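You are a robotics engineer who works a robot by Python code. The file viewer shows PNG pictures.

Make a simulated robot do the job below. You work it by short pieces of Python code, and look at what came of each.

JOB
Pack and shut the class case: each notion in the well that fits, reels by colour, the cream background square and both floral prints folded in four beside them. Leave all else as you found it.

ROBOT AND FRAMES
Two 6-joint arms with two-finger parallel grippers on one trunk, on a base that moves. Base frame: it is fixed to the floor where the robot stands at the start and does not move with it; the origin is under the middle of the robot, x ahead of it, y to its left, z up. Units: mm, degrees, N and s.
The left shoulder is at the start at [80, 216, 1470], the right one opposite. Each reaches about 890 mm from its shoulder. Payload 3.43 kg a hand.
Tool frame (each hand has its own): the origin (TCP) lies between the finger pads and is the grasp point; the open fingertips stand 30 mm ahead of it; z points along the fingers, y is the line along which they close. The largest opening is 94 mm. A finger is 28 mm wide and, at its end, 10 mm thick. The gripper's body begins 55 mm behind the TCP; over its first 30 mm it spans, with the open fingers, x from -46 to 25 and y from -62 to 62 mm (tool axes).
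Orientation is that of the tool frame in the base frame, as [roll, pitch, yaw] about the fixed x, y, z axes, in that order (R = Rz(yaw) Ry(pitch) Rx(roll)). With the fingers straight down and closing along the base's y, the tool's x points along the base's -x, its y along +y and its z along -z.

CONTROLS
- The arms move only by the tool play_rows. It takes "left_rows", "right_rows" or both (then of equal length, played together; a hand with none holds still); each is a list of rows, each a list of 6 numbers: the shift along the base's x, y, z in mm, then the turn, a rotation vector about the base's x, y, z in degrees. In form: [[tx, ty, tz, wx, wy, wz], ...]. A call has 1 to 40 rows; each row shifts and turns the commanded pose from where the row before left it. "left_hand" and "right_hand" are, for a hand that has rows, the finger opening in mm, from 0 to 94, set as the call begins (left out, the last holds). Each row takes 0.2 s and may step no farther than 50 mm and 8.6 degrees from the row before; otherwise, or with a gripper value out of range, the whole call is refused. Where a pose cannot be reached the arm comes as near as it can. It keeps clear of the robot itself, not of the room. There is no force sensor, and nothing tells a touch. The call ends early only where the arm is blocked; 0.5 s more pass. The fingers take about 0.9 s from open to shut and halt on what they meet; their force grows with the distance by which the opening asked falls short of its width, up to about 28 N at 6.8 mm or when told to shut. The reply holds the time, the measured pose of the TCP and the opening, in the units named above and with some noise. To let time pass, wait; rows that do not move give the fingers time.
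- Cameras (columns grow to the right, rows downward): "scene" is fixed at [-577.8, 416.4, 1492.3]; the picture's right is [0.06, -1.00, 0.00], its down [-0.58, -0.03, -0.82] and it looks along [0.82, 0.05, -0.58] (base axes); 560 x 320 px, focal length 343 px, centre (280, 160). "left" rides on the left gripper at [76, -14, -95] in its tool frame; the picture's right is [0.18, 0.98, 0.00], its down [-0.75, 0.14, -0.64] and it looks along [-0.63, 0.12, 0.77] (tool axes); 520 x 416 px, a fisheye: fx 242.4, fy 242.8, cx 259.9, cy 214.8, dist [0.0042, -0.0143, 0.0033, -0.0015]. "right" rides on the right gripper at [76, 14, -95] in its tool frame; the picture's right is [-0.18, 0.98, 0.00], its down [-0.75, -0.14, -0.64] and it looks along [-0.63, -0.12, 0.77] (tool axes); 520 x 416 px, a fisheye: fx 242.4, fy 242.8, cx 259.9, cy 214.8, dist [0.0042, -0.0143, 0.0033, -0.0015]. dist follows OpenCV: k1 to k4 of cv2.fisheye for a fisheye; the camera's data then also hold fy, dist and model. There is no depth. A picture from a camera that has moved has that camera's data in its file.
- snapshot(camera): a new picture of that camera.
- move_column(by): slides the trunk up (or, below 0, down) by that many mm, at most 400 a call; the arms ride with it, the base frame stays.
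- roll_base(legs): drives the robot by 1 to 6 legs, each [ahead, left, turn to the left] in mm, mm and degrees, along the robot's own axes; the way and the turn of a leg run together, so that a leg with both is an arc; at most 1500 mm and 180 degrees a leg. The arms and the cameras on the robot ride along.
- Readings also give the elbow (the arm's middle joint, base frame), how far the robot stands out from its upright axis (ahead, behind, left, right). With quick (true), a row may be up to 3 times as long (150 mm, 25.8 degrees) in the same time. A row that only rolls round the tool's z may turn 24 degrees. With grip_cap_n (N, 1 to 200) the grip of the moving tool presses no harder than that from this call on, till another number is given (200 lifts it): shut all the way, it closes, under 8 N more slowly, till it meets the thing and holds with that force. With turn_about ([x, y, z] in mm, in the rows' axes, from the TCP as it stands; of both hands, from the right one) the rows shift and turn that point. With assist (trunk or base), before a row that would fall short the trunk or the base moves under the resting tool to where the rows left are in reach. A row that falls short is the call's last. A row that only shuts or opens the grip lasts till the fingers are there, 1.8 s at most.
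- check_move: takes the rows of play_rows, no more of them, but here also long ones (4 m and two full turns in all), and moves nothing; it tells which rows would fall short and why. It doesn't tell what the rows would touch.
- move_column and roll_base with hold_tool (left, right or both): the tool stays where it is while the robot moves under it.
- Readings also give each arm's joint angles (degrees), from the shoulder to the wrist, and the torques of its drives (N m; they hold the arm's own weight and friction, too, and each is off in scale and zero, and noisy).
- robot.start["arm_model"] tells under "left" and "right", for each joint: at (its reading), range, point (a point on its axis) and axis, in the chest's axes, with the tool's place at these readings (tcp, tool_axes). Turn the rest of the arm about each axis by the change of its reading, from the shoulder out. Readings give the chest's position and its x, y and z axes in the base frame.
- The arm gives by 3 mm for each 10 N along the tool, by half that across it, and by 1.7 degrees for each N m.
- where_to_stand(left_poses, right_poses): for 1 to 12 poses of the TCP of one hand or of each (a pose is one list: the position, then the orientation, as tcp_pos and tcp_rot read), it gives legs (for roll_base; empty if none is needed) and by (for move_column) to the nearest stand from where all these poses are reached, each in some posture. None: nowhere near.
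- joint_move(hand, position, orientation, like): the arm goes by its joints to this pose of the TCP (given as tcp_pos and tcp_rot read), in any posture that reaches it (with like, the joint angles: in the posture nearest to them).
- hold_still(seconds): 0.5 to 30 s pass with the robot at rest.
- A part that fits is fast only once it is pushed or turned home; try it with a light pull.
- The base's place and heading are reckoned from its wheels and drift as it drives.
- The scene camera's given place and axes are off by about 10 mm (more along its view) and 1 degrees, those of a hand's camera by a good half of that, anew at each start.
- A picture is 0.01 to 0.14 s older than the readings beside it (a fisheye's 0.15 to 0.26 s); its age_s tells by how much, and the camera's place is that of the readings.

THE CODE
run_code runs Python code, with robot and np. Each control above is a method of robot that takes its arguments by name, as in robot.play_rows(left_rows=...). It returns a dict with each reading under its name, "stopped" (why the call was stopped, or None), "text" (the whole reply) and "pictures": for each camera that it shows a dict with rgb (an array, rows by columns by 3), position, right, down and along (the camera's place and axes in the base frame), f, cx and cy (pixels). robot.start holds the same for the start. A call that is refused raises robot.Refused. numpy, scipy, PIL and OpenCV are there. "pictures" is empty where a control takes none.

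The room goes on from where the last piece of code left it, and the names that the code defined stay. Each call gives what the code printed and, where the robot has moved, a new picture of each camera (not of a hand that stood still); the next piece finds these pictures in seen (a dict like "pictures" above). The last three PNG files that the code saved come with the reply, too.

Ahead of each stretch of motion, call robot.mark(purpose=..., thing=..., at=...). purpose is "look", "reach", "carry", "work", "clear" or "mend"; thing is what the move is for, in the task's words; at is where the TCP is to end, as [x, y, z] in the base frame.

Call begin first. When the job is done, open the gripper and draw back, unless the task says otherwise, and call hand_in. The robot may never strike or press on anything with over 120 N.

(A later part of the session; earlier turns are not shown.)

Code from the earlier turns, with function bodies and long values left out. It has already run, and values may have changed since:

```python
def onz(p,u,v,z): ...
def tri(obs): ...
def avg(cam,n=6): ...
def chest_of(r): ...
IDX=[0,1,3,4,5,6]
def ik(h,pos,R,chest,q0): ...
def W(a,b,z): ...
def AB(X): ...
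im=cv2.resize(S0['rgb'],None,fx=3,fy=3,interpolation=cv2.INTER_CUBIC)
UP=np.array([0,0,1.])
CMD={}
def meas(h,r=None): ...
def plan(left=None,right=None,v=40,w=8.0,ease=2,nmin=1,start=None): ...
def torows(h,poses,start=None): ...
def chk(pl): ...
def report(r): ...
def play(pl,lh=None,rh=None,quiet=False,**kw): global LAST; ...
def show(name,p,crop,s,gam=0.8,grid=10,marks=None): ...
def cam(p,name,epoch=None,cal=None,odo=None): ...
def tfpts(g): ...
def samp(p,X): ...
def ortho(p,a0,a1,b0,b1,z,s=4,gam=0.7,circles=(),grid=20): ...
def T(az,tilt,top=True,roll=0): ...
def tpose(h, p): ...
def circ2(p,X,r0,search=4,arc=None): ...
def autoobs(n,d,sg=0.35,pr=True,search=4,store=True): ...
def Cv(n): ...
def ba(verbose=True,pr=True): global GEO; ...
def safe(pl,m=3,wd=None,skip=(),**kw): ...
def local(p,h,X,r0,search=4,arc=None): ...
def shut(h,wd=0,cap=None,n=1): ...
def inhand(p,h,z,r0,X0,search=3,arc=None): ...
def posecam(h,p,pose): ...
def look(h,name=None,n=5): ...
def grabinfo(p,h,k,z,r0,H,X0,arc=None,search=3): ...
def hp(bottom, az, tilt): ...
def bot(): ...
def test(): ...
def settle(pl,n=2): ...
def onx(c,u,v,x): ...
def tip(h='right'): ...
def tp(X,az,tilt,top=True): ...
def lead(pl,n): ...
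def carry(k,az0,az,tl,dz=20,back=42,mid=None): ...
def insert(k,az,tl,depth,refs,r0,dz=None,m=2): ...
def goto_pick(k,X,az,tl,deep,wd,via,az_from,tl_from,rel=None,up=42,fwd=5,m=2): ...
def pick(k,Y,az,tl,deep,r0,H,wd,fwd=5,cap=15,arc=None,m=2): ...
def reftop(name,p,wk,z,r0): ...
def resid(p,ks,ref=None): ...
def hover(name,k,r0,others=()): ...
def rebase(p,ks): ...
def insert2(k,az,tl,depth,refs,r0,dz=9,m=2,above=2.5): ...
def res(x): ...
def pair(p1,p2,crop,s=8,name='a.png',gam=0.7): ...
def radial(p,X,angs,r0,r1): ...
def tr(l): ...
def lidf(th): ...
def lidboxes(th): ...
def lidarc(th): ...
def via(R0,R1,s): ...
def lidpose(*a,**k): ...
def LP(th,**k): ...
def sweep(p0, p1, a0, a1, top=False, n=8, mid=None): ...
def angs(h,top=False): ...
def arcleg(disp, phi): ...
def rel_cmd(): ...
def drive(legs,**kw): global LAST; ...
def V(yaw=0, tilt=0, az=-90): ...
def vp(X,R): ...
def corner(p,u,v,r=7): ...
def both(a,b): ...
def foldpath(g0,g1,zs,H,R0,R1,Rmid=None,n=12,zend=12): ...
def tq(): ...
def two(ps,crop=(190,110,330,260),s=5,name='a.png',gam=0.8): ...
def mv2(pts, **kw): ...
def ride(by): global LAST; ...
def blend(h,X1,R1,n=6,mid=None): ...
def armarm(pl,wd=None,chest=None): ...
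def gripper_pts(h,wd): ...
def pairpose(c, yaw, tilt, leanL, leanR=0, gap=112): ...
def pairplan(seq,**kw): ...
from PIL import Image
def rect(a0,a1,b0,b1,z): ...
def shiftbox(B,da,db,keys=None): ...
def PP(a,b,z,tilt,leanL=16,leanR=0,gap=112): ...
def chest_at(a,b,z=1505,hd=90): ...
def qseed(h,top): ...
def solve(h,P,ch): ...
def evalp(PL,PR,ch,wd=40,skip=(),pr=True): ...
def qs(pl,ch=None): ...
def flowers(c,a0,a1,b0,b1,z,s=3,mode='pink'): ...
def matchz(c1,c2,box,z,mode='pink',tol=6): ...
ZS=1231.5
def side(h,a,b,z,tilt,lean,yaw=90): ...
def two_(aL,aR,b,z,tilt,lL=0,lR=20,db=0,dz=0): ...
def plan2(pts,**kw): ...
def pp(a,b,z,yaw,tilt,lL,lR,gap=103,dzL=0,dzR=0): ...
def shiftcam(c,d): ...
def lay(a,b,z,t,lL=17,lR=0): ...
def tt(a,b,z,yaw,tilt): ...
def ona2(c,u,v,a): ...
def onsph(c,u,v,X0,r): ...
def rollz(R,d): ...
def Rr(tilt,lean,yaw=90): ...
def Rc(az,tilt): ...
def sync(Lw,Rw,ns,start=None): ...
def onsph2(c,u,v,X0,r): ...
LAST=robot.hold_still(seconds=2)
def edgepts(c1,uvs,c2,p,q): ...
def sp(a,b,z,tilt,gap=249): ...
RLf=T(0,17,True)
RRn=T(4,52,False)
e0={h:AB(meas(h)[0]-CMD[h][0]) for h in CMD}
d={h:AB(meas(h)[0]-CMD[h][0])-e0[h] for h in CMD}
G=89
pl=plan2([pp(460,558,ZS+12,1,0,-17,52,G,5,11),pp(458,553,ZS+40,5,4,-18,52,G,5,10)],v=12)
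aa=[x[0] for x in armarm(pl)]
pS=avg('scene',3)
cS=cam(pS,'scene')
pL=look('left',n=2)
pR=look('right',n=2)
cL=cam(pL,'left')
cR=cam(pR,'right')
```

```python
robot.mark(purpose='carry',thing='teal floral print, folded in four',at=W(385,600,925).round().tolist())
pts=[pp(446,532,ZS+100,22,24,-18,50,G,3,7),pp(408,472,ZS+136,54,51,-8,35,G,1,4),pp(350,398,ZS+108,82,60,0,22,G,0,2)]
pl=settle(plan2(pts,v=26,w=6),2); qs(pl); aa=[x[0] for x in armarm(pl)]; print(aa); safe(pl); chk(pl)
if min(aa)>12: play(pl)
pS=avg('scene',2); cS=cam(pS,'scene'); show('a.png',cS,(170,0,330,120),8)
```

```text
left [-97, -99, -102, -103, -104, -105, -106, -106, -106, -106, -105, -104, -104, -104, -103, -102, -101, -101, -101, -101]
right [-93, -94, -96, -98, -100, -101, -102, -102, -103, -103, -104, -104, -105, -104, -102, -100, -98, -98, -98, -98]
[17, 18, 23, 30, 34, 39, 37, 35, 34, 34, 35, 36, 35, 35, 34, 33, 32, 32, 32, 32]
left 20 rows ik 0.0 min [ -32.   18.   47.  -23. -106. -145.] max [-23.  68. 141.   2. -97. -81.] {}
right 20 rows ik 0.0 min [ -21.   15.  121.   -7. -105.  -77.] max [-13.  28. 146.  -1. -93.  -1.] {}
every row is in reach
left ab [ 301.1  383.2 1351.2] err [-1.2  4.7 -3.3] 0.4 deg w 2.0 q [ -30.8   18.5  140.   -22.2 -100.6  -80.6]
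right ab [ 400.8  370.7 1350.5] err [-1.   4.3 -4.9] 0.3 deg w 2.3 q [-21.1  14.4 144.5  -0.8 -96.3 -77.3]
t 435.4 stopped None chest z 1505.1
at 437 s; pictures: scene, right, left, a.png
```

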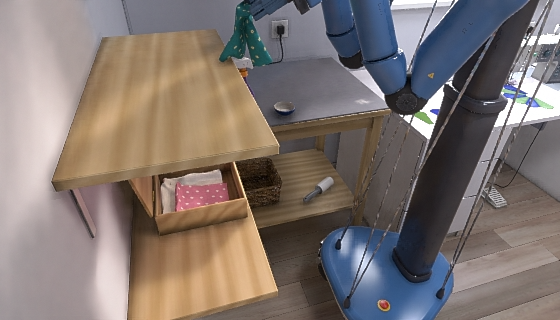

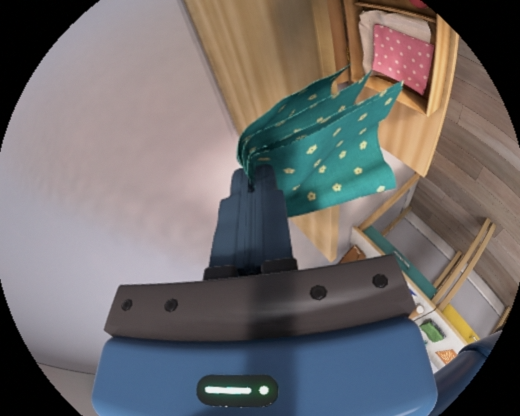

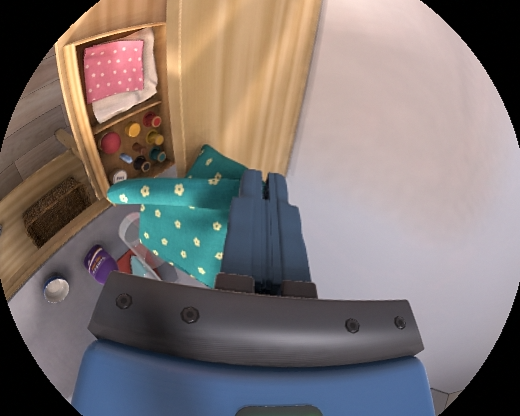

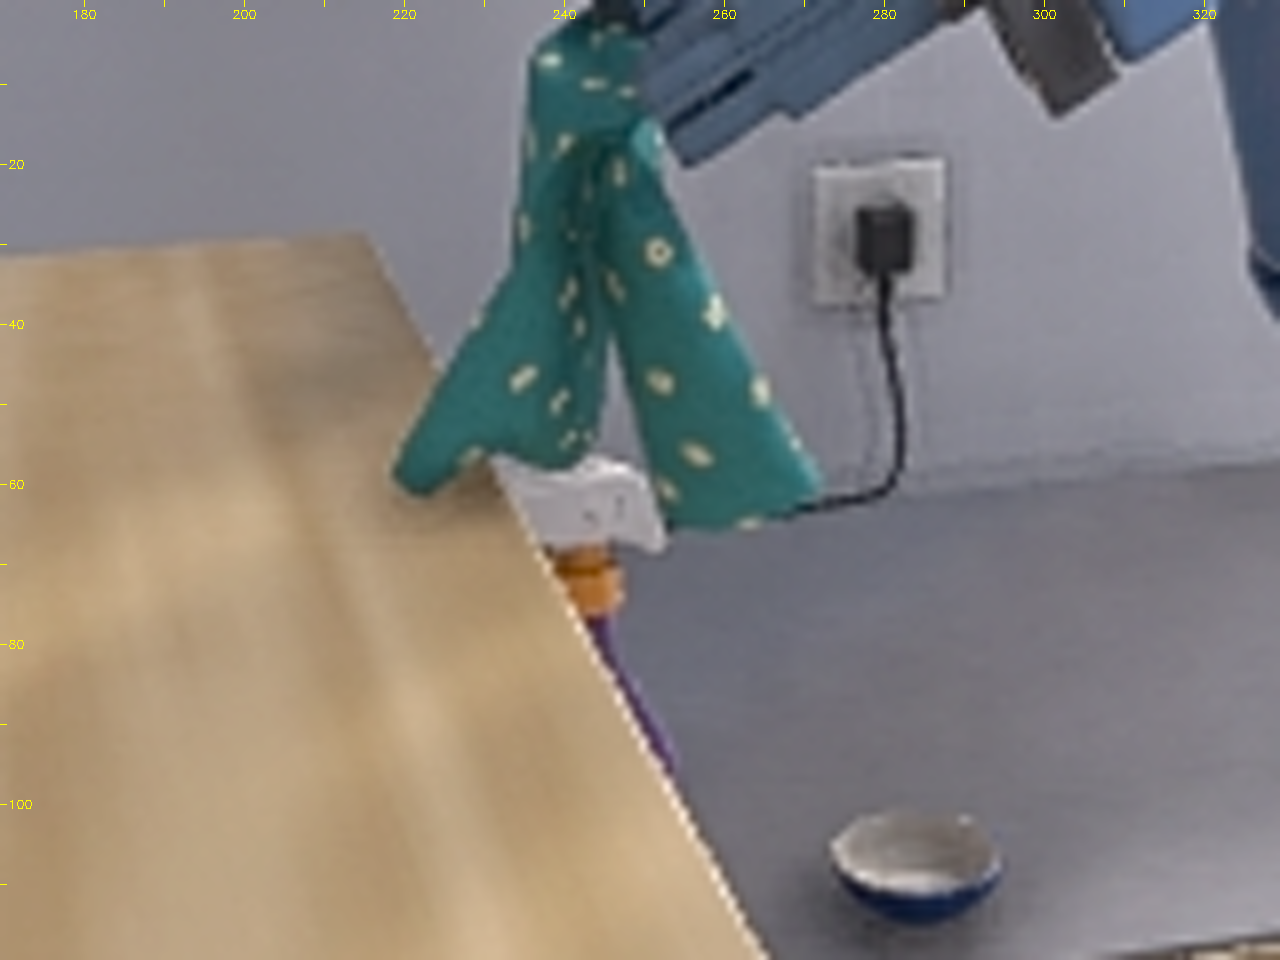

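```python
import inspect
cS=shiftcam(avg('scene',6),W(5,-4,0)); cL=look('left',n=4); cR=look('right',n=4)
show('s.png',cS,(100,20,440,320),3,gam=0.7,grid=20)
show('l.png',cL,(0,0,520,416),2,gam=0.7,grid=20)
show('r.png',cR,(0,0,520,416),2,gam=0.7,grid=20)
report(LAST)
```

```text
 cam-tool err [-1.87  3.75 -3.99] [-0.4  -0.07 -0.02]
 cam-tool err [-2.78  5.06 -4.85] [0.07 0.14 0.04]
left ab [ 301.1  383.2 1351.2] err [-1.2  4.7 -3.3] 0.4 deg w 2.0 q [ -30.8   18.5  140.   -22.2 -100.6  -80.6]
right ab [ 400.8  370.7 1350.5] err [-1.   4.3 -4.9] 0.3 deg w 2.3 q [-21.1  14.4 144.5  -0.8 -96.3 -77.3]
t 435.4 stopped None chest z 1505.1
at 437 s; pictures: s.png, l.png, r.png
```

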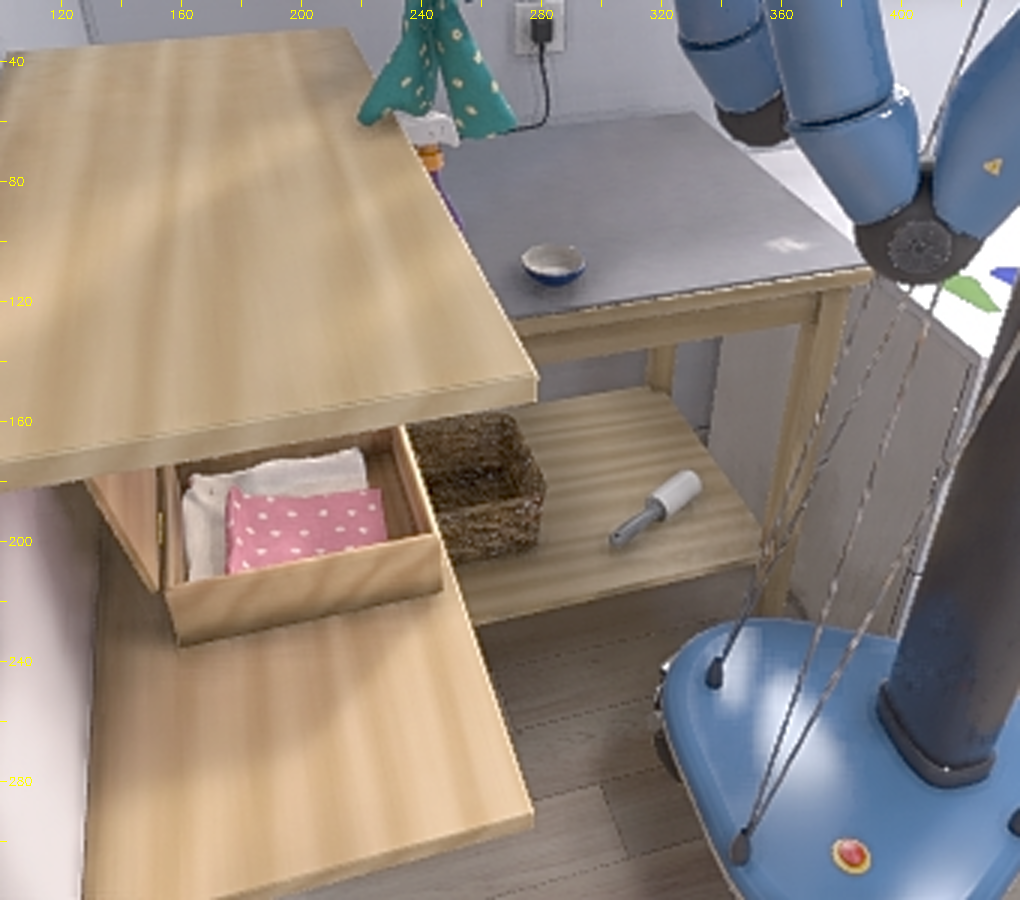

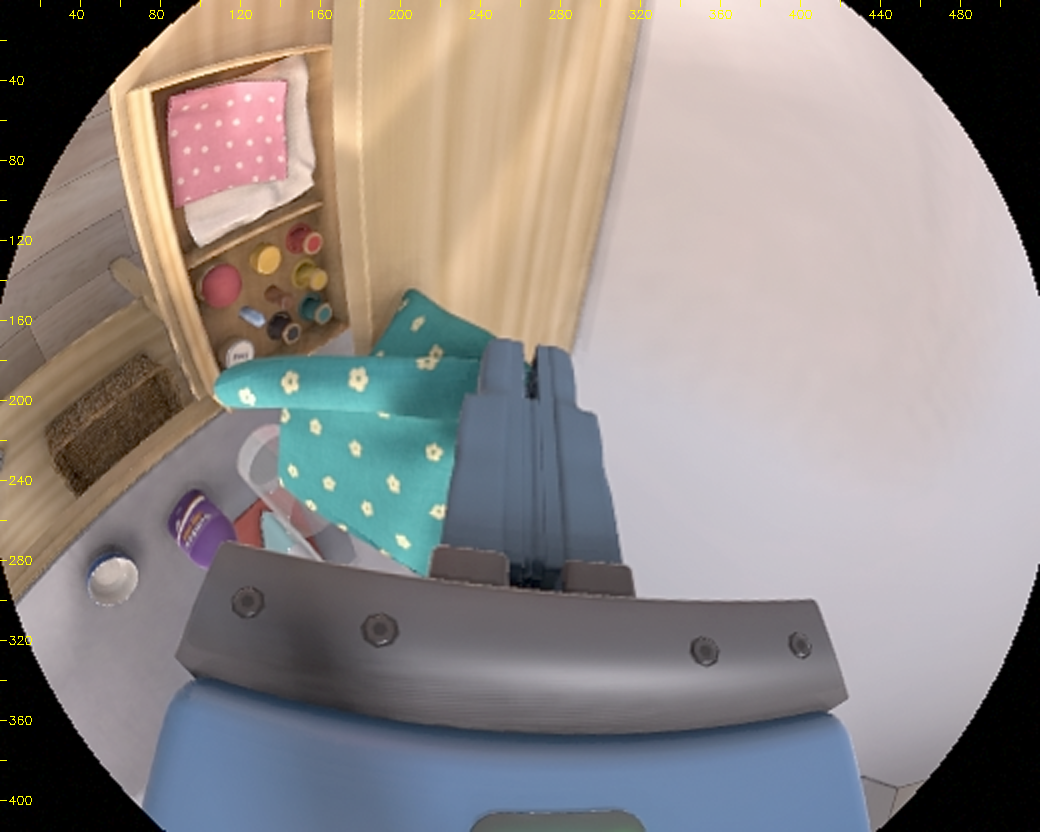

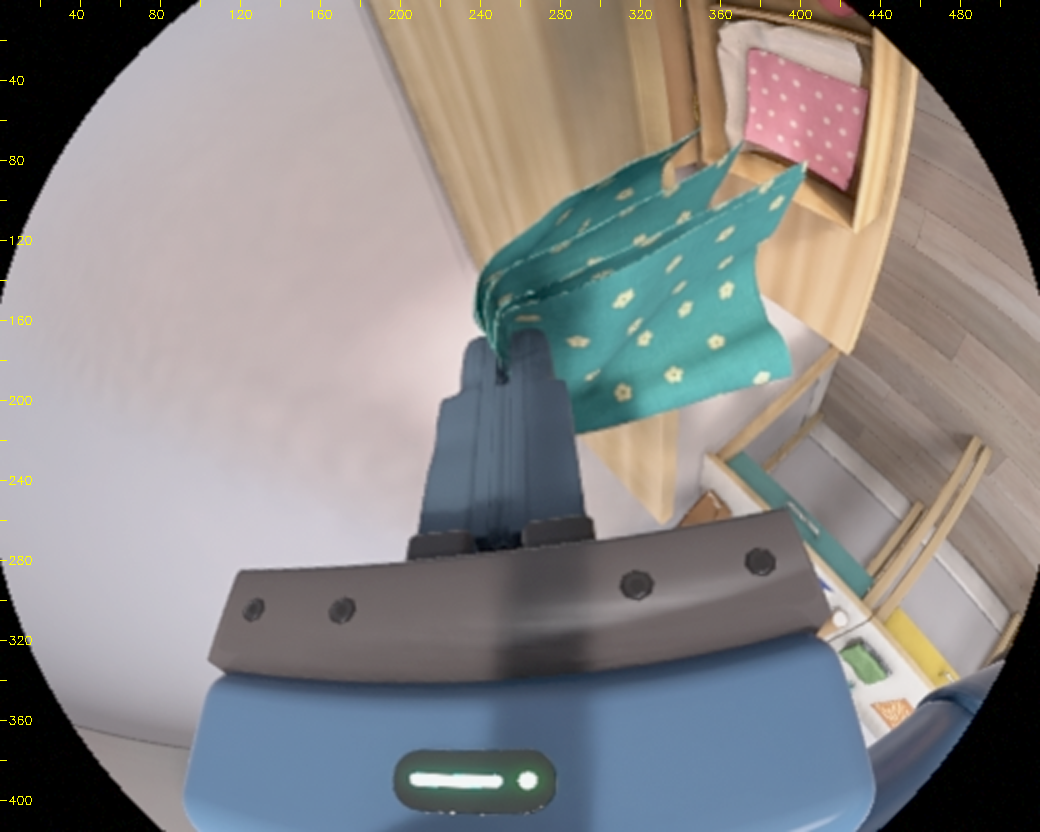

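```python
for h in ('left','right'):
    print(h,[ (j['range']) for j in robot.start['arm_model'][h]['joints']] if 'joints' in robot.start['arm_model'][h] else robot.start['arm_model'][h])
def qq(P,ch=None):
    ch=ch or chest_of(LAST); out=[]
    for h,(p,R) in zip(('left','right'),P):
        q,e=ik(h,p,R,ch,np.array(LAST[h+'_joint angles'],float)); out.append((q[IDX].round(),round(e,1)))
    return out
for args in [(350,398,ZS+108,82,60),(345,380,ZS+108,88,60),(340,372,ZS+108,90,60),(340,372,ZS+108,90,54),(335,365,ZS+108,90,54),(335,365,ZS+108,90,48),(330,365,ZS+90,90,54),(330,365,ZS+50,90,52),(330,375,1200,90,49)]:
    print(args,qq(pp(*args,0,22,G,0,2)))
```

```text
left {'at': [32.31, 1.98, 0.0, 111.41, 0.07, -113.32, -32.21], 'range': [[-107.0, 107.0], [-66.0, 124.0], [0.0, 0.0], [2.0, 147.0], [-164.0, 164.0], [-115.0, 115.0], [-172.0, 172.0]], 'point': [[79.7, 215.5, 102.1], [79.7, 215.5, 0.2], [82.9, 217.5, -108.4], [121.6, 242.0, -360.7], [212.9, 299.7, -354.3], [380.4, 405.7, -268.5], [380.5, 405.6, -338.5]], 'axis': [[-0.0002, -0.0001, 1.0], [0.5346, -0.8451, 0.0], [0.0, 0.0, 0.0], [0.5346, -0.8451, 0.0], [-0.7756, -0.4906, -0.3973], [0.5341, -0.8454, 0.0012], [-0.002, 0.0001, 1.0]], 'slides': [False, False, False, False, False, False, False], 'tcp': [380.8, 405.6, -473.5], 'tool_axes': [[-1.0, -0.0013, -0.002], [-0.0013, 1.0, -0.0002], [0.002, -0.0001, -1.0]]}
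right {'at': [-32.42, 17.99, 0.0, 97.3, 0.0, -115.16, 32.42], 'range': [[-107.0, 107.0], [-66.0, 124.0], [0.0, 0.0], [2.0, 147.0], [-164.0, 164.0], [-115.0, 115.0], [-172.0, 172.0]], 'point': [[79.7, -215.8, 102.1], [79.7, -215.8, 0.2], [108.1, -197.7, -103.2], [204.0, -136.8, -333.1], [294.9, -79.1, -323.1], [459.7, 25.6, -230.8], [459.8, 25.7, -300.8]], 'axis': [[0.0002, 0.0001, -1.0], [0.5362, -0.8441, 0.0], [0.0, 0.0, 0.0], [0.5362, -0.8441, 0.0], [0.7632, 0.4848, 0.4273], [0.5361, -0.8441, 0.0001], [0.002, 0.0011, -1.0]], 'slides': [False, False, False, False, False, False, False], 'tcp': [460.1, 25.8, -435.8], 'tool_axes': [[-1.0, 0.0001, -0.002], [0.0001, 1.0, 0.0011], [0.002, 0.0011, -1.0]]}
(350, 398, 1339.5, 82, 60) [(array([ -32.,   18.,  141.,  -23., -101.,  -81.]), 0.0), (array([-21.,  15., 146.,  -1., -98., -77.]), 0.0)]
(345, 380, 1339.5, 88, 60) [(array([ -37.,   18.,  143.,  -33., -104.,  -78.]), 0.0), (array([-18.,  14., 147.,   7., -99., -80.]), 2.7)]
(340, 372, 1339.5, 90, 60) [(array([ -39.,   17.,  144.,  -37., -105.,  -77.]), 0.0), (array([-18.,  14., 147.,   9., -99., -81.]), 6.3)]
(340, 372, 1339.5, 90, 54) [(array([ -37.,   22.,  142.,  -34., -113.,  -79.]), 0.0), (array([ -17.,   18.,  147.,   11., -108.,  -78.]), 0.0)]
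(335, 365, 1339.5, 90, 54) [(array([ -37.,   21.,  144.,  -35., -114.,  -80.]), 0.0), (array([ -19.,   18.,  147.,    9., -109.,  -78.]), 3.1)]
(335, 365, 1339.5, 90, 48) [(array([ -36.,   22.,  142.,  -32., -115.,  -78.]), 22.3), (array([ -18.,   22.,  145.,   12., -115.,  -75.]), 4.3)]
(330, 365, 1321.5, 90, 54) [(array([ -36.,   17.,  144.,  -33., -111.,  -78.]), 0.0), (array([ -20.,   14.,  147.,    8., -104.,  -78.]), 0.0)]
(330, 365, 1281.5, 90, 52) [(array([ -36.,   12.,  142.,  -31., -106.,  -73.]), 0.0), (array([-20.,   8., 144.,   9., -98., -79.]), 0.0)]
(330, 375, 1200, 90, 49) [(array([-34.,   3., 135., -27., -94., -66.]), 0.0), (array([-19.,  -0., 136.,  10., -84., -81.]), 0.0)]
at 437 s; pictures: none, as the robot has not moved
```

```python
P=lambda a,b,z,yaw,t,lR=22: pp(a,b,z,yaw,t,0,lR,G,0,2)
pts=[P(338,374,ZS+106,89,56),P(332,366,ZS+88,90,54),P(328,365,ZS+45,90,52),P(324,374,1200,90,48),P(318,400,1130,90,42,20)]
for p in pts: print(qq(p))
pl=plan2(pts,v=22,w=4)
safe(pl); print(min(armarm(pl))); print(len(pl['left']))
```

```text
[(array([ -36.,   20.,  143.,  -33., -110.,  -79.]), 0.0), (array([ -19.,   16.,  147.,    8., -105.,  -79.]), 0.0)]
[(array([ -37.,   17.,  144.,  -33., -110.,  -77.]), 0.0), (array([ -19.,   14.,  147.,    9., -104.,  -78.]), 0.0)]
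[(array([ -35.,   11.,  142.,  -30., -105.,  -73.]), 0.0), (array([-20.,   8., 144.,   8., -97., -78.]), 0.0)]
[(array([-32.,   3., 135., -26., -95., -67.]), 0.0), (array([-20.,   1., 136.,   9., -85., -79.]), 0.0)]
[(array([-27.,   2., 124., -20., -89., -66.]), 0.0), (array([-20.,   2., 123.,   8., -80., -79.]), 0.0)]
left 14 rows ik 0.0 min [ -37.    2.  124.  -33. -110.  -80.] max [-27.  20. 144. -20. -89. -66.] {}
right 14 rows ik 0.0 min [ -21.    1.  123.   -0. -104.  -79.] max [-19.  16. 147.   9. -80. -78.] {}
(29, 'grip', 127, 'grip', 126)
14
at 437 s; pictures: none, as the robot has not moved
```

```python
for args in [(338,378,ZS+104,90,54,22),(338,378,ZS+104,90,54,17),(338,378,ZS+104,90,54,26),(338,378,ZS+104,94,54,22),(345,378,ZS+104,94,54,22),(338,372,ZS+88,94,52,22),(338,372,ZS+88,90,52,22),(338,372,ZS+88,90,52,17)]:
    print(args,qq(P(*args)))
pts=[P(340,379,ZS+105,90,54.5),P(336,371,ZS+86,91,52),P(330,368,ZS+45,91,50),P(324,376,1200,90,47),P(318,400,1130,90,42,20)]
pl=plan2(pts,v=22,w=4)
safe(pl); print(min(armarm(pl))); print(len(pl['left']))
r=robot.check_move(left_rows=torows('left',pl['left']),right_rows=torows('right',pl['right'])); print(r['text'][:600])
```

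```text
(338, 378, 1335.5, 90, 54, 22) [(array([ -36.,   21.,  142.,  -33., -112.,  -79.]), 0.0), (array([ -17.,   18.,  145.,   10., -107.,  -78.]), 0.0)]
(338, 378, 1335.5, 90, 54, 17) [(array([ -36.,   21.,  142.,  -33., -112.,  -79.]), 0.0), (array([ -22.,   19.,  145.,    2., -108.,  -79.]), 0.0)]
(338, 378, 1335.5, 90, 54, 26) [(array([ -36.,   21.,  142.,  -33., -112.,  -79.]), 0.0), (array([ -14.,   17.,  145.,   17., -105.,  -78.]), 0.0)]
(338, 378, 1335.5, 94, 54, 22) [(array([ -38.,   22.,  140.,  -38., -113.,  -76.]), 0.0), (array([ -15.,   19.,  144.,   16., -106.,  -81.]), 0.0)]
(345, 378, 1335.5, 94, 54, 22) [(array([ -39.,   22.,  140.,  -39., -112.,  -76.]), 0.0), (array([ -13.,   18.,  144.,   18., -107.,  -81.]), 0.0)]
(338, 372, 1319.5, 94, 52, 22) [(array([ -38.,   20.,  140.,  -37., -113.,  -75.]), 0.0), (array([ -15.,   17.,  144.,   16., -106.,  -80.]), 0.0)]
(338, 372, 1319.5, 90, 52, 22) [(array([ -36.,   19.,  142.,  -32., -113.,  -77.]), 0.0), (array([ -18.,   16.,  145.,   11., -106.,  -78.]), 0.0)]
(338, 372, 1319.5, 90, 52, 17) [(array([ -36.,   19.,  142.,  -32., -113.,  -77.]), 0.0), (array([ -22.,   17.,  145.,    2., -108.,  -78.]), 0.0)]
left 14 rows ik 0.0 min [ -36.    2.  124.  -34. -112.  -80.] max [-27.  21. 142. -20. -89. -66.] {}
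right 14 rows ik 0.0 min [ -21.    1.  123.    0. -106.  -79.] max [-17.  17. 146.  11. -80. -78.] {}
(29, 'grip', 124, 'grip', 129)
14
every row is in reach
at 437 s; pictures: scene
```

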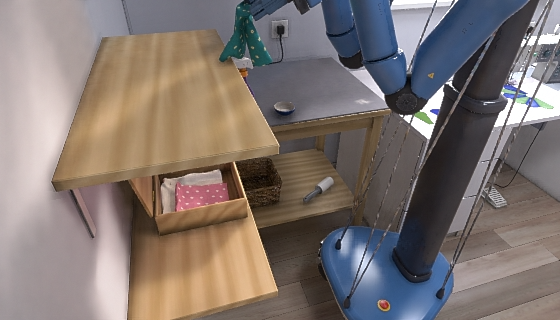

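```python
robot.mark(purpose='carry',thing='teal floral print folded in four',at=[float(x) for x in W(310,605,900)])
play(pl)
cS=shiftcam(avg('scene',6),W(5,-4,0)); cL=look('left',n=4); cR=look('right',n=4)
show('s.png',cS,(100,20,440,320),3,gam=0.7,grid=20)
show('l.png',cL,(0,0,520,416),2,gam=0.7,grid=20)
show('r.png',cR,(0,0,520,416),2,gam=0.7,grid=20)
```

```text
left ab [ 272.8  384.8 1149.3] err [-0.7  4.9 -3. ] 0.2 deg w 2.0 q [-26.5   2.6 123.2 -19.1 -87.8 -66.6]
right ab [ 370.3  385.3 1148.3] err [-2.5  4.2 -4.6] 0.2 deg w 2.3 q [-20.2   2.3 122.    8.  -79.1 -78.6]
t 440.0 stopped None chest z 1505.1
 cam-tool err [-1.53  5.36 -3.33] [ 0.07 -0.04 -0.13]
 cam-tool err [-2.12  3.5  -3.88] [ 0.06 -0.1  -0.08]
at 440 s; pictures: scene, right, left, s.png, l.png, r.png
```

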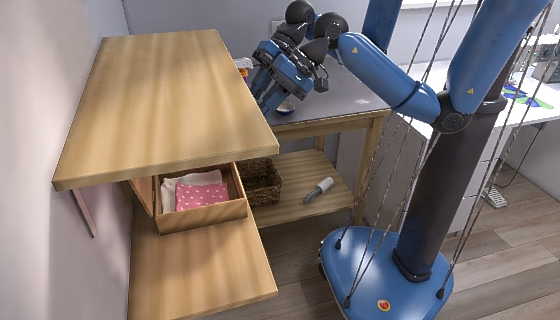

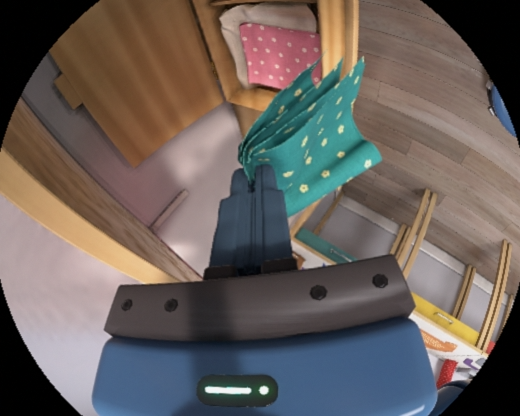

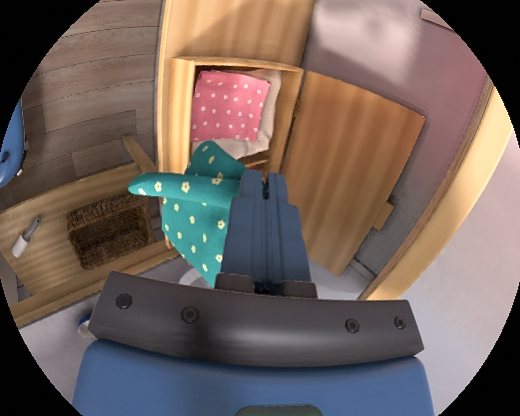

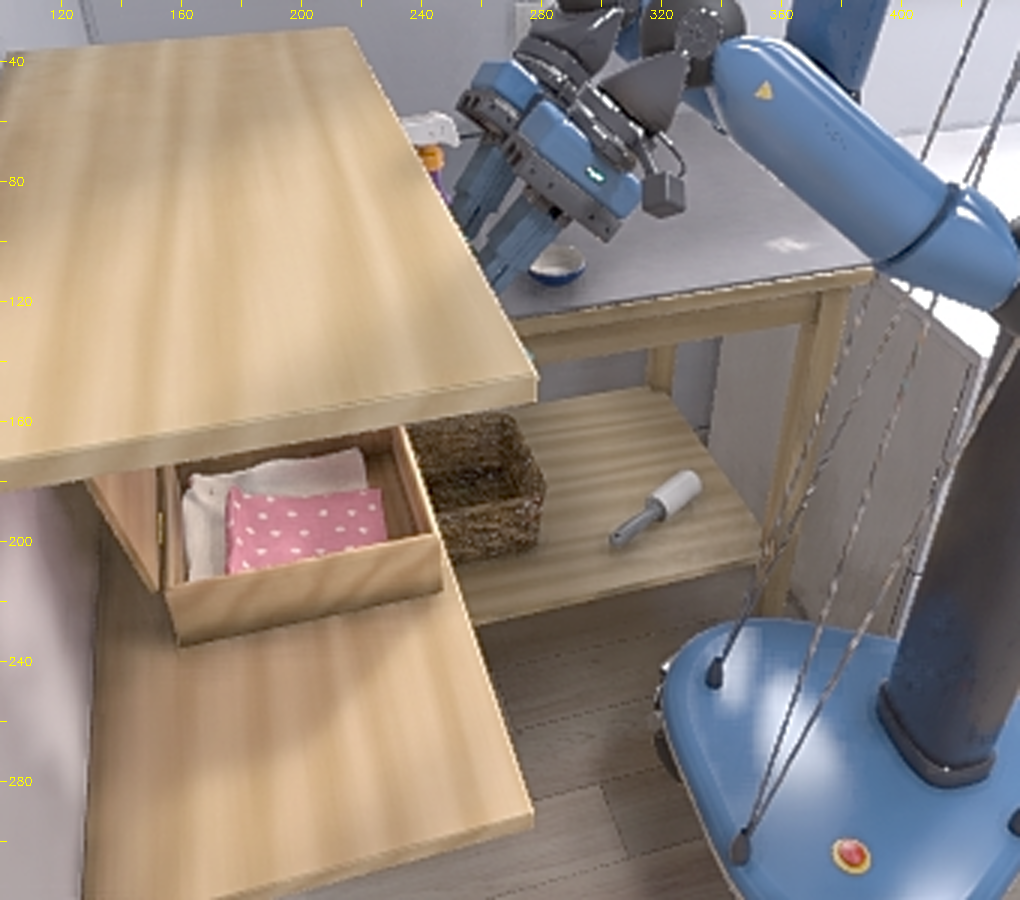

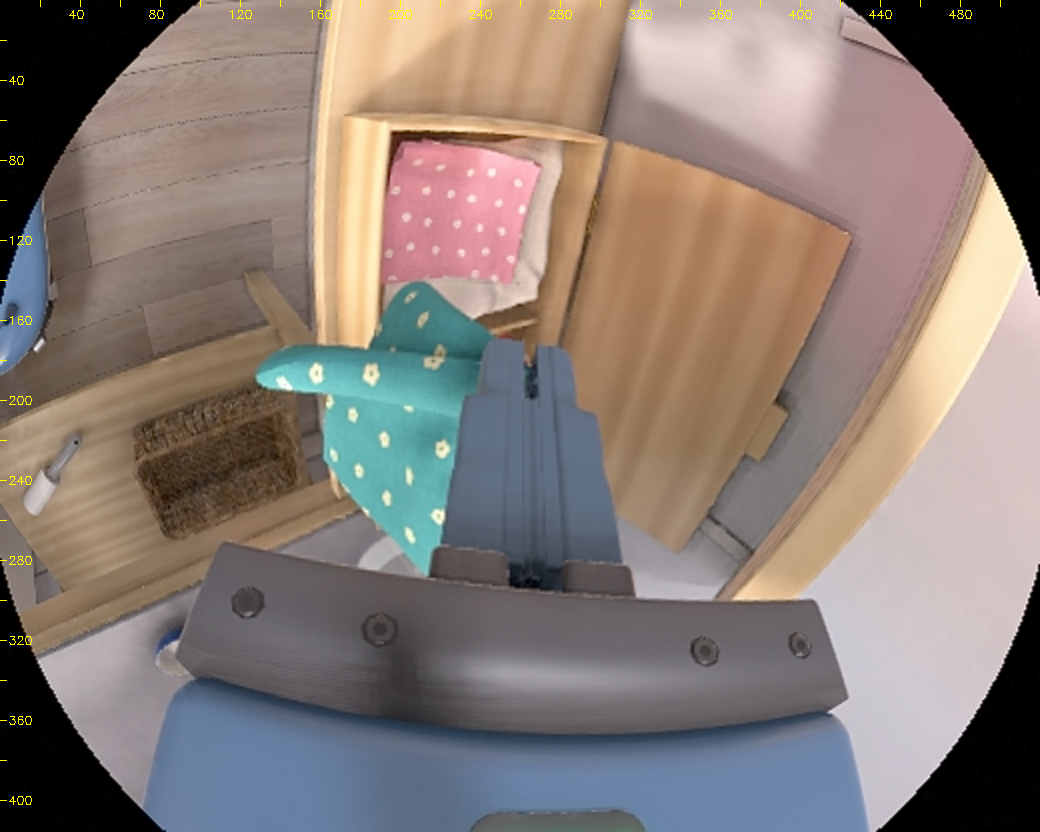

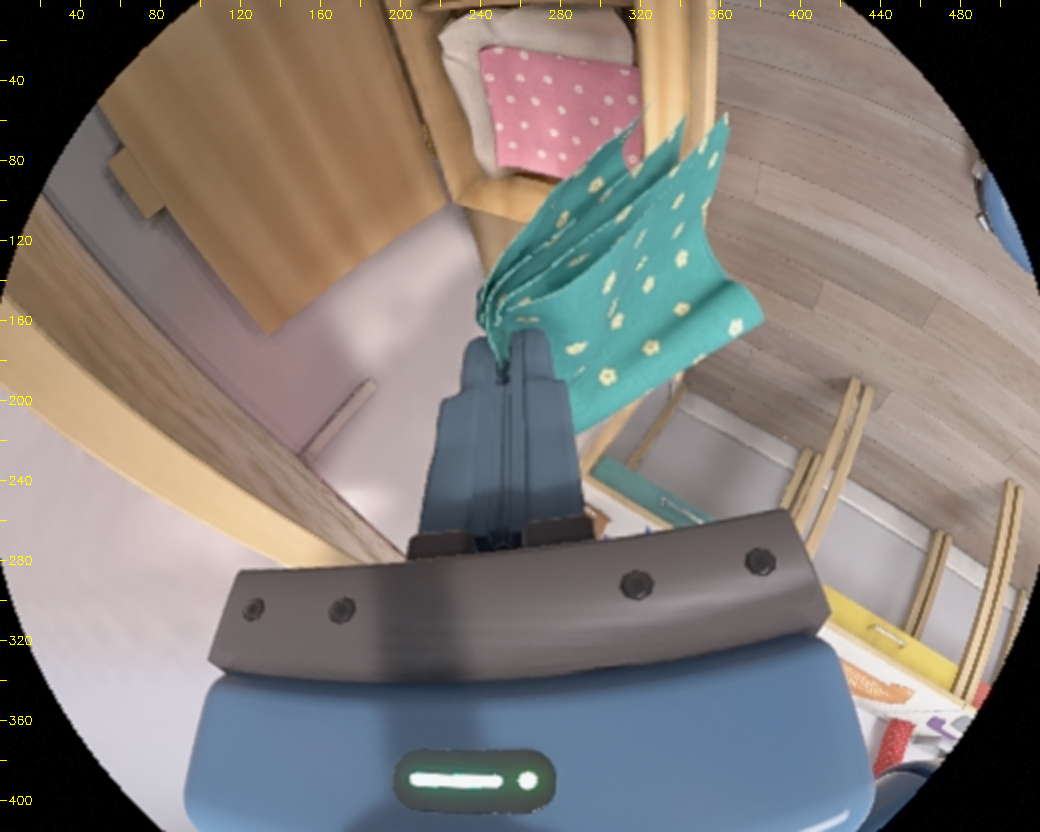

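```python
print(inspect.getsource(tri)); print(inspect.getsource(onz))
tipL=CMD['left'][0]+CMD['left'][1][:,2]*30
print('tipL',AB(tipL))
for z in (1060,1045,1030,1020,1010,1000):
    X=onz(cL,(207,141),z); X2=onz(cL,(129,189),z); print(z,AB(X).round(),np.linalg.norm(X-tipL).round(),'| robot-side',AB(X2).round(),np.linalg.norm(X2-tipL).round())
print(tri([cL,cR],[(129,189),(380,158)]) if False else '')
im=np.hstack([ortho(cL,190,450,440,700,925,s=3),ortho(cR,190,450,440,700,925,s=3)])
Image.fromarray(im).save('o.png')
```

```text
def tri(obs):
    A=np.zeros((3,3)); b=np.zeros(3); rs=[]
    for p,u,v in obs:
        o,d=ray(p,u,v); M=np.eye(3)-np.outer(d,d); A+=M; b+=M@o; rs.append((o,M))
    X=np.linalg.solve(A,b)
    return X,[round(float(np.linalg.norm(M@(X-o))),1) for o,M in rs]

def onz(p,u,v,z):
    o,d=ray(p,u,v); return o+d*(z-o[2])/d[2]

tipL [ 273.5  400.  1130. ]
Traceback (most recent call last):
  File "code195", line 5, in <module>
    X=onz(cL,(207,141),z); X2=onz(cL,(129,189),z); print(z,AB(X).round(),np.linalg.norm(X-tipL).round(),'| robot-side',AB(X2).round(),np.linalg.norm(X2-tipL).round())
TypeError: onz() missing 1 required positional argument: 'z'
at 440 s; pictures: none, as the robot has not moved
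```

```python
for z in (1060,1045,1030,1020,1010,1000):
    X=onz(cL,207,141,z); X2=onz(cL,129,189,z); print(z,AB(X).round(),np.linalg.norm(X-tipL).round(),'| robot-side',AB(X2).round(),np.linalg.norm(X2-tipL).round())
X,e=tri([(cL,129,189),(cR,380,158)]); print(AB(X),e)
im=np.hstack([ortho(cL,190,450,440,700,925,s=3),ortho(cR,190,450,440,700,925,s=3)])
Image.fromarray(im).save('o.png')
```

```text
1060 [ 278.  406. 1060.] 70.0 | robot-side [ 302.  338. 1060.] 98.0
1045 [ 286.  416. 1045.] 87.0 | robot-side [ 312.  341. 1045.] 110.0
1030 [ 294.  426. 1030.] 105.0 | robot-side [ 323.  344. 1030.] 125.0
1020 [ 299.  432. 1020.] 117.0 | robot-side [ 330.  346. 1020.] 135.0
1010 [ 304.  439. 1010.] 130.0 | robot-side [ 336.  349. 1010.] 145.0
1000 [ 310.  445. 1000.] 142.0 | robot-side [ 343.  351. 1000.] 156.0
[ 320.8  347.7 1033.4] [4.0, 4.0]
at 440 s; pictures: o.png
```

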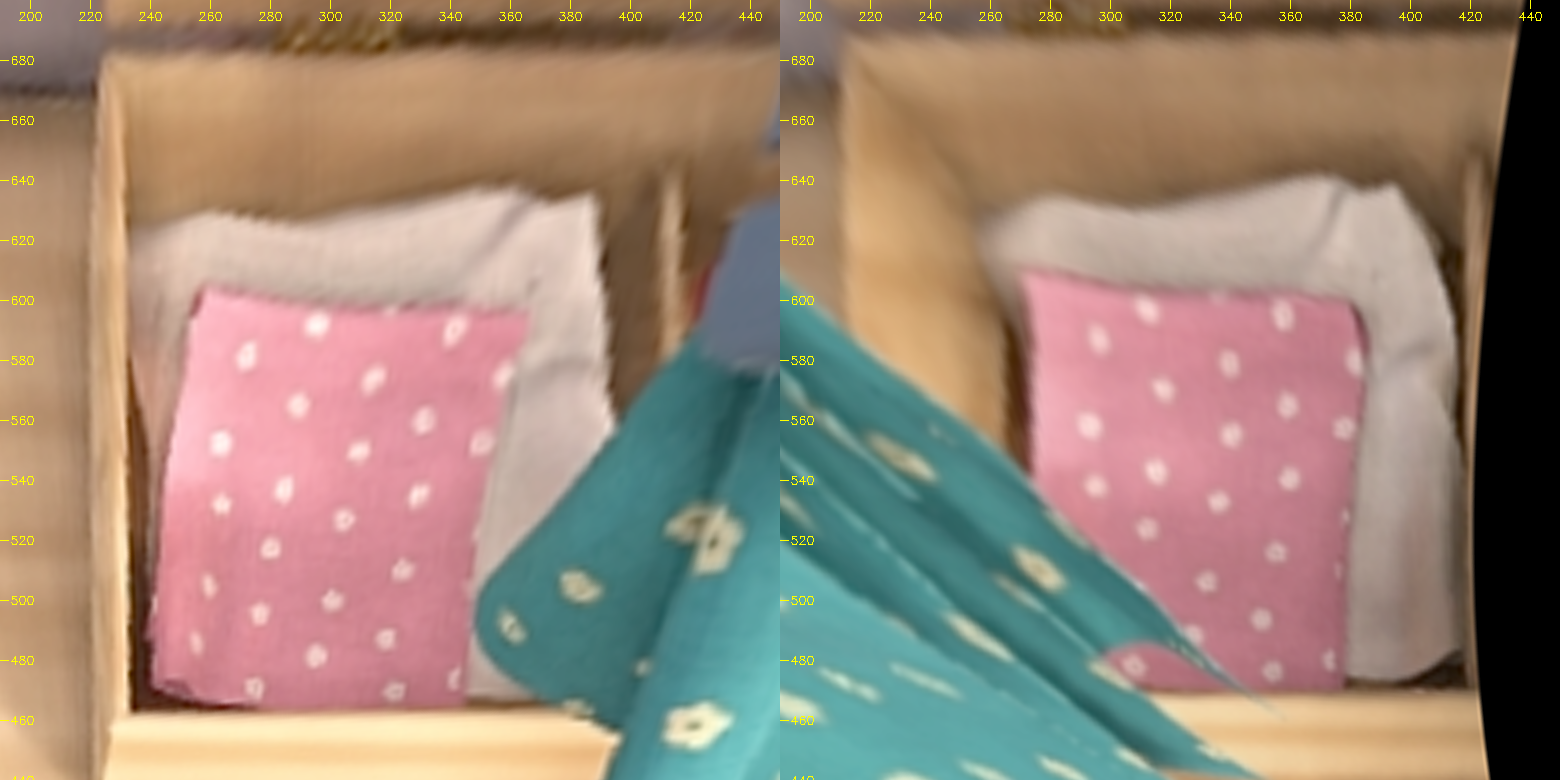

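```python
ride(-100); report(LAST)
cS=shiftcam(avg('scene',6),W(5,-4,0)); cL=look('left',n=4); cR=look('right',n=4)
show('s.png',cS,(140,80,340,260),5,gam=0.7,grid=20)
show('l.png',cL,(0,0,520,416),2,gam=0.7,grid=20)
show('r.png',cR,(0,0,520,416),2,gam=0.7,grid=20)
```

```text
left ab [ 272.1  384.2 1049.4] err [-1.4  4.2 -2.9] 0.3 deg w 2.0 q [-26.4   2.8 123.4 -19.  -88.  -66.8]
right ab [ 371.4  384.3 1049.2] err [-1.4  3.2 -3.7] 0.1 deg w 2.3 q [-20.1   2.4 122.    8.1 -79.2 -78.7]
t 442.0 stopped None chest z 1404.5
 cam-tool err [-1.79  4.86 -3.78] [ 0.04 -0.1  -0.08]
 cam-tool err [-2.31  3.63 -4.6 ] [ 0.12 -0.08 -0.04]
at 443 s; pictures: scene, right, left, s.png, l.png, r.png
```

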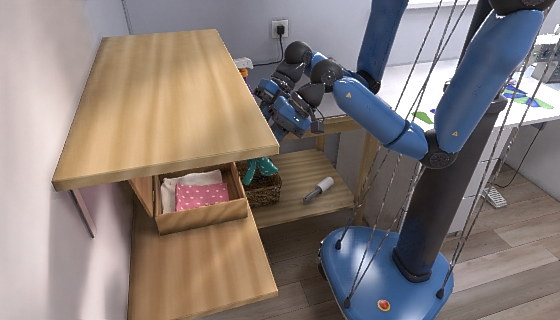

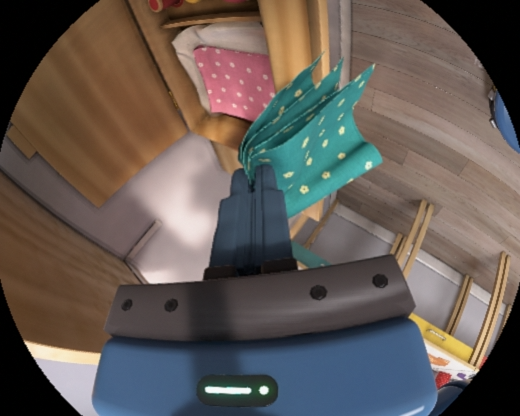

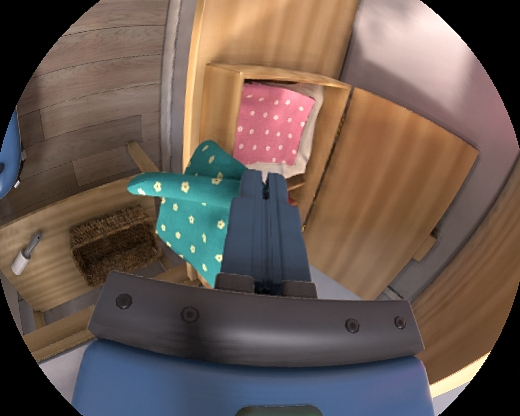

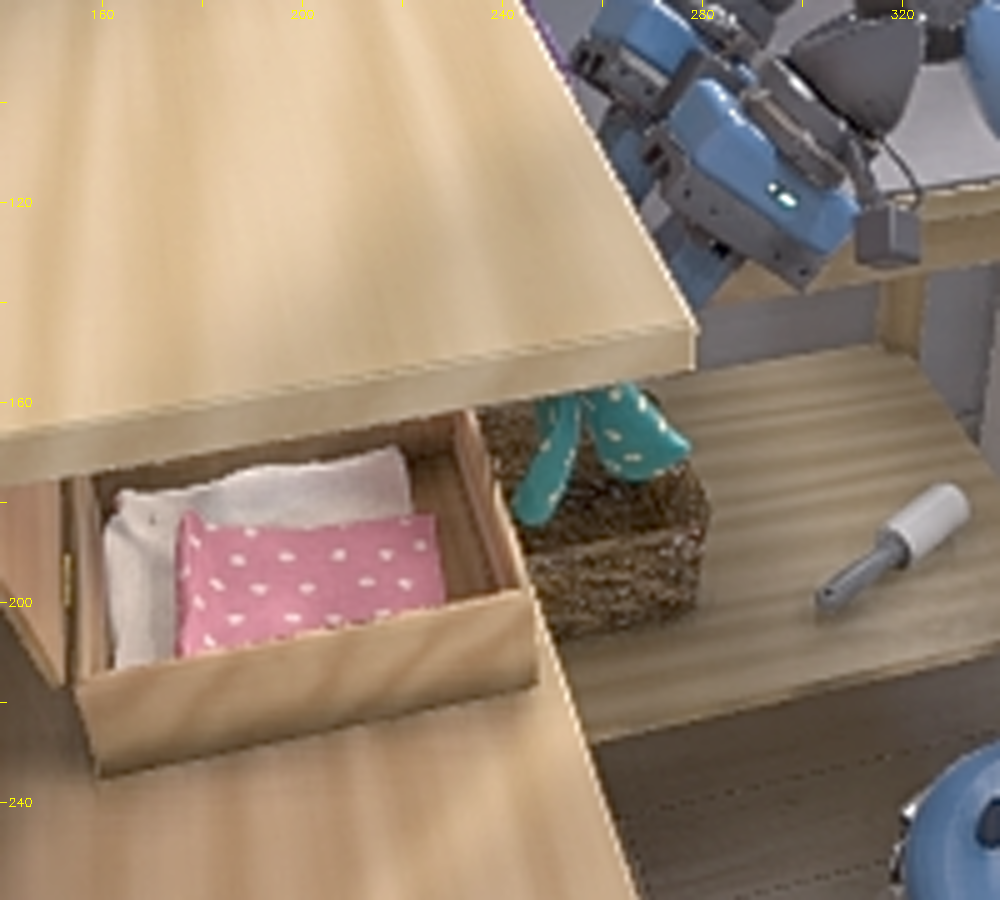

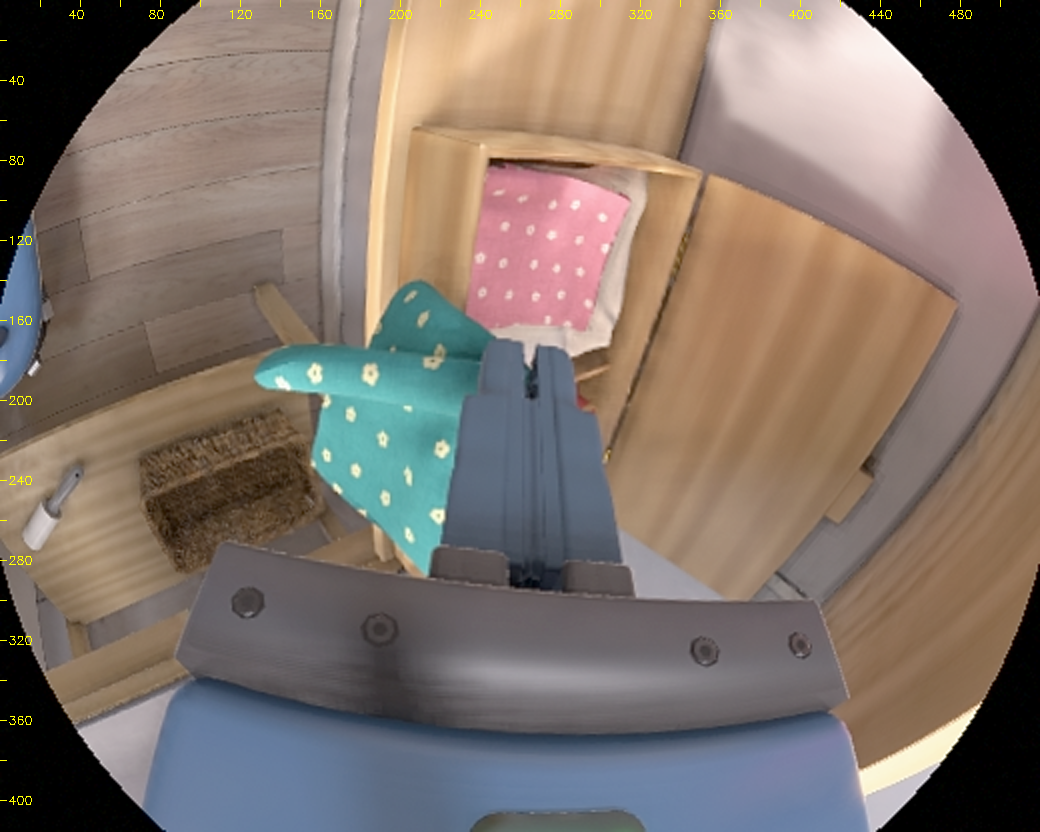

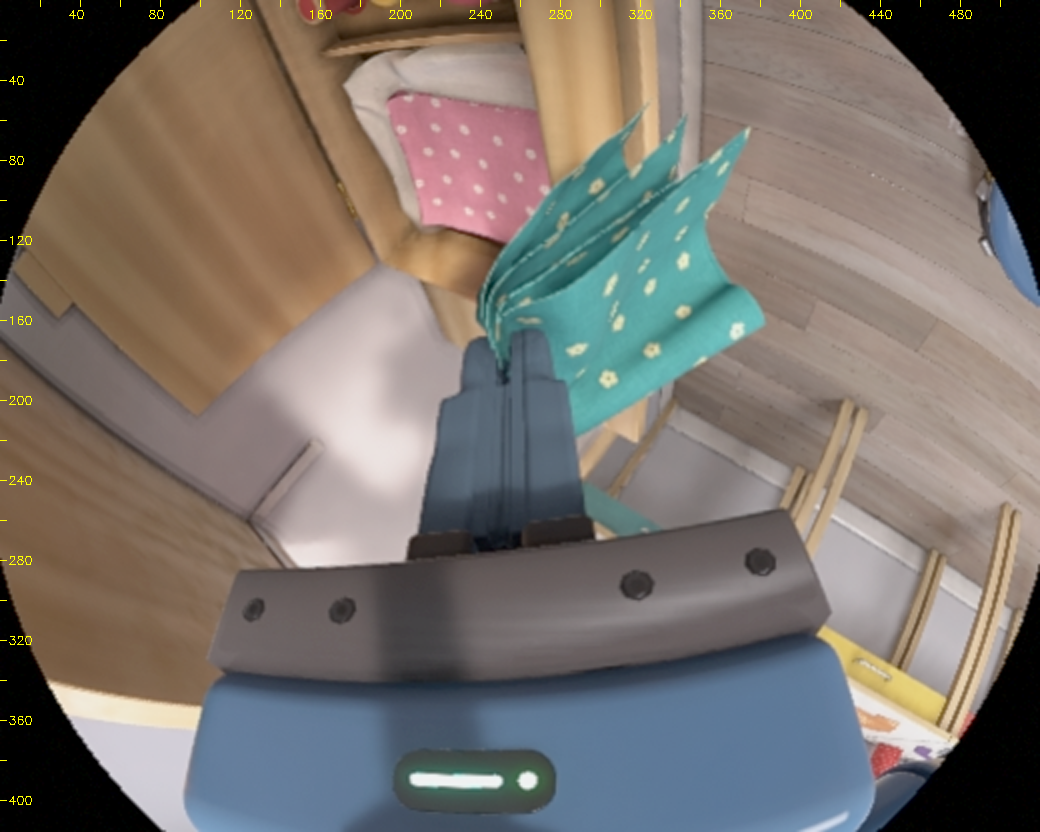

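```python
tipR=CMD['right'][0]+CMD['right'][1][:,2]*30; tipL=CMD['left'][0]+CMD['left'][1][:,2]*30
print(AB(tipL),AB(tipR))
print('wall-side tube end',[ (AB(X).round(),e) for X,e in [tri([(cL,207,141),(cS,245,183)])]])
print('robot-side tube end',[ (AB(X).round(),e) for X,e in [tri([(cL,129,189),(cS,276,168),(cR,380,160)])]])
print('robot-side right corner',[ (AB(X).round(),e) for X,e in [tri([(cL,157,232),(cR,374,64)])]])
for uv in [(323,52),(342,58),(374,64)]:
    print(uv,[(z,AB(onz(cR,*uv,z)).round()[:2],round(np.linalg.norm(onz(cR,*uv,z)-tipR))) for z in (930,915,900)])
# case corners
print('back-left top',[ (AB(X).round(),e) for X,e in [tri([(cL,351,86),(cR,188,131)])]], AB(onz(cL,351,86,925)),AB(onz(cR,188,131,925)))
im=np.hstack([ortho(cL,190,450,440,700,925,s=3),ortho(cR,190,450,440,700,925,s=3)])
Image.fromarray(im).save('o.png')
im=np.hstack([ortho(cL,190,450,440,700,880,s=3),ortho(cR,190,450,440,700,880,s=3)])
Image.fromarray(im).save('o2.png')
```

```text
[ 273.5  400.  1030. ] [ 362.5  400.  1032. ]
wall-side tube end [(array([315., 446., 920.]), [16.5, 16.5])]
robot-side tube end [(array([328., 352., 941.]), [13.8, 15.9, 3.0])]
robot-side right corner [(array([398., 372., 920.]), [2.2, 2.2])]
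(323, 52) [(930, array([402., 412.]), 110), (915, array([395., 419.]), 123), (900, array([388., 427.]), 137)]
(342, 58) [(930, array([400., 396.]), 109), (915, array([393., 402.]), 121), (900, array([386., 409.]), 134)]
(374, 64) [(930, array([403., 372.]), 113), (915, array([396., 376.]), 124), (900, array([389., 380.]), 136)]
back-left top [(array([224., 672., 935.]), [3.0, 3.0])] [225.2 686.1 925. ] [203.  702.9 925. ]
at 443 s; pictures: o.png, o2.png
```

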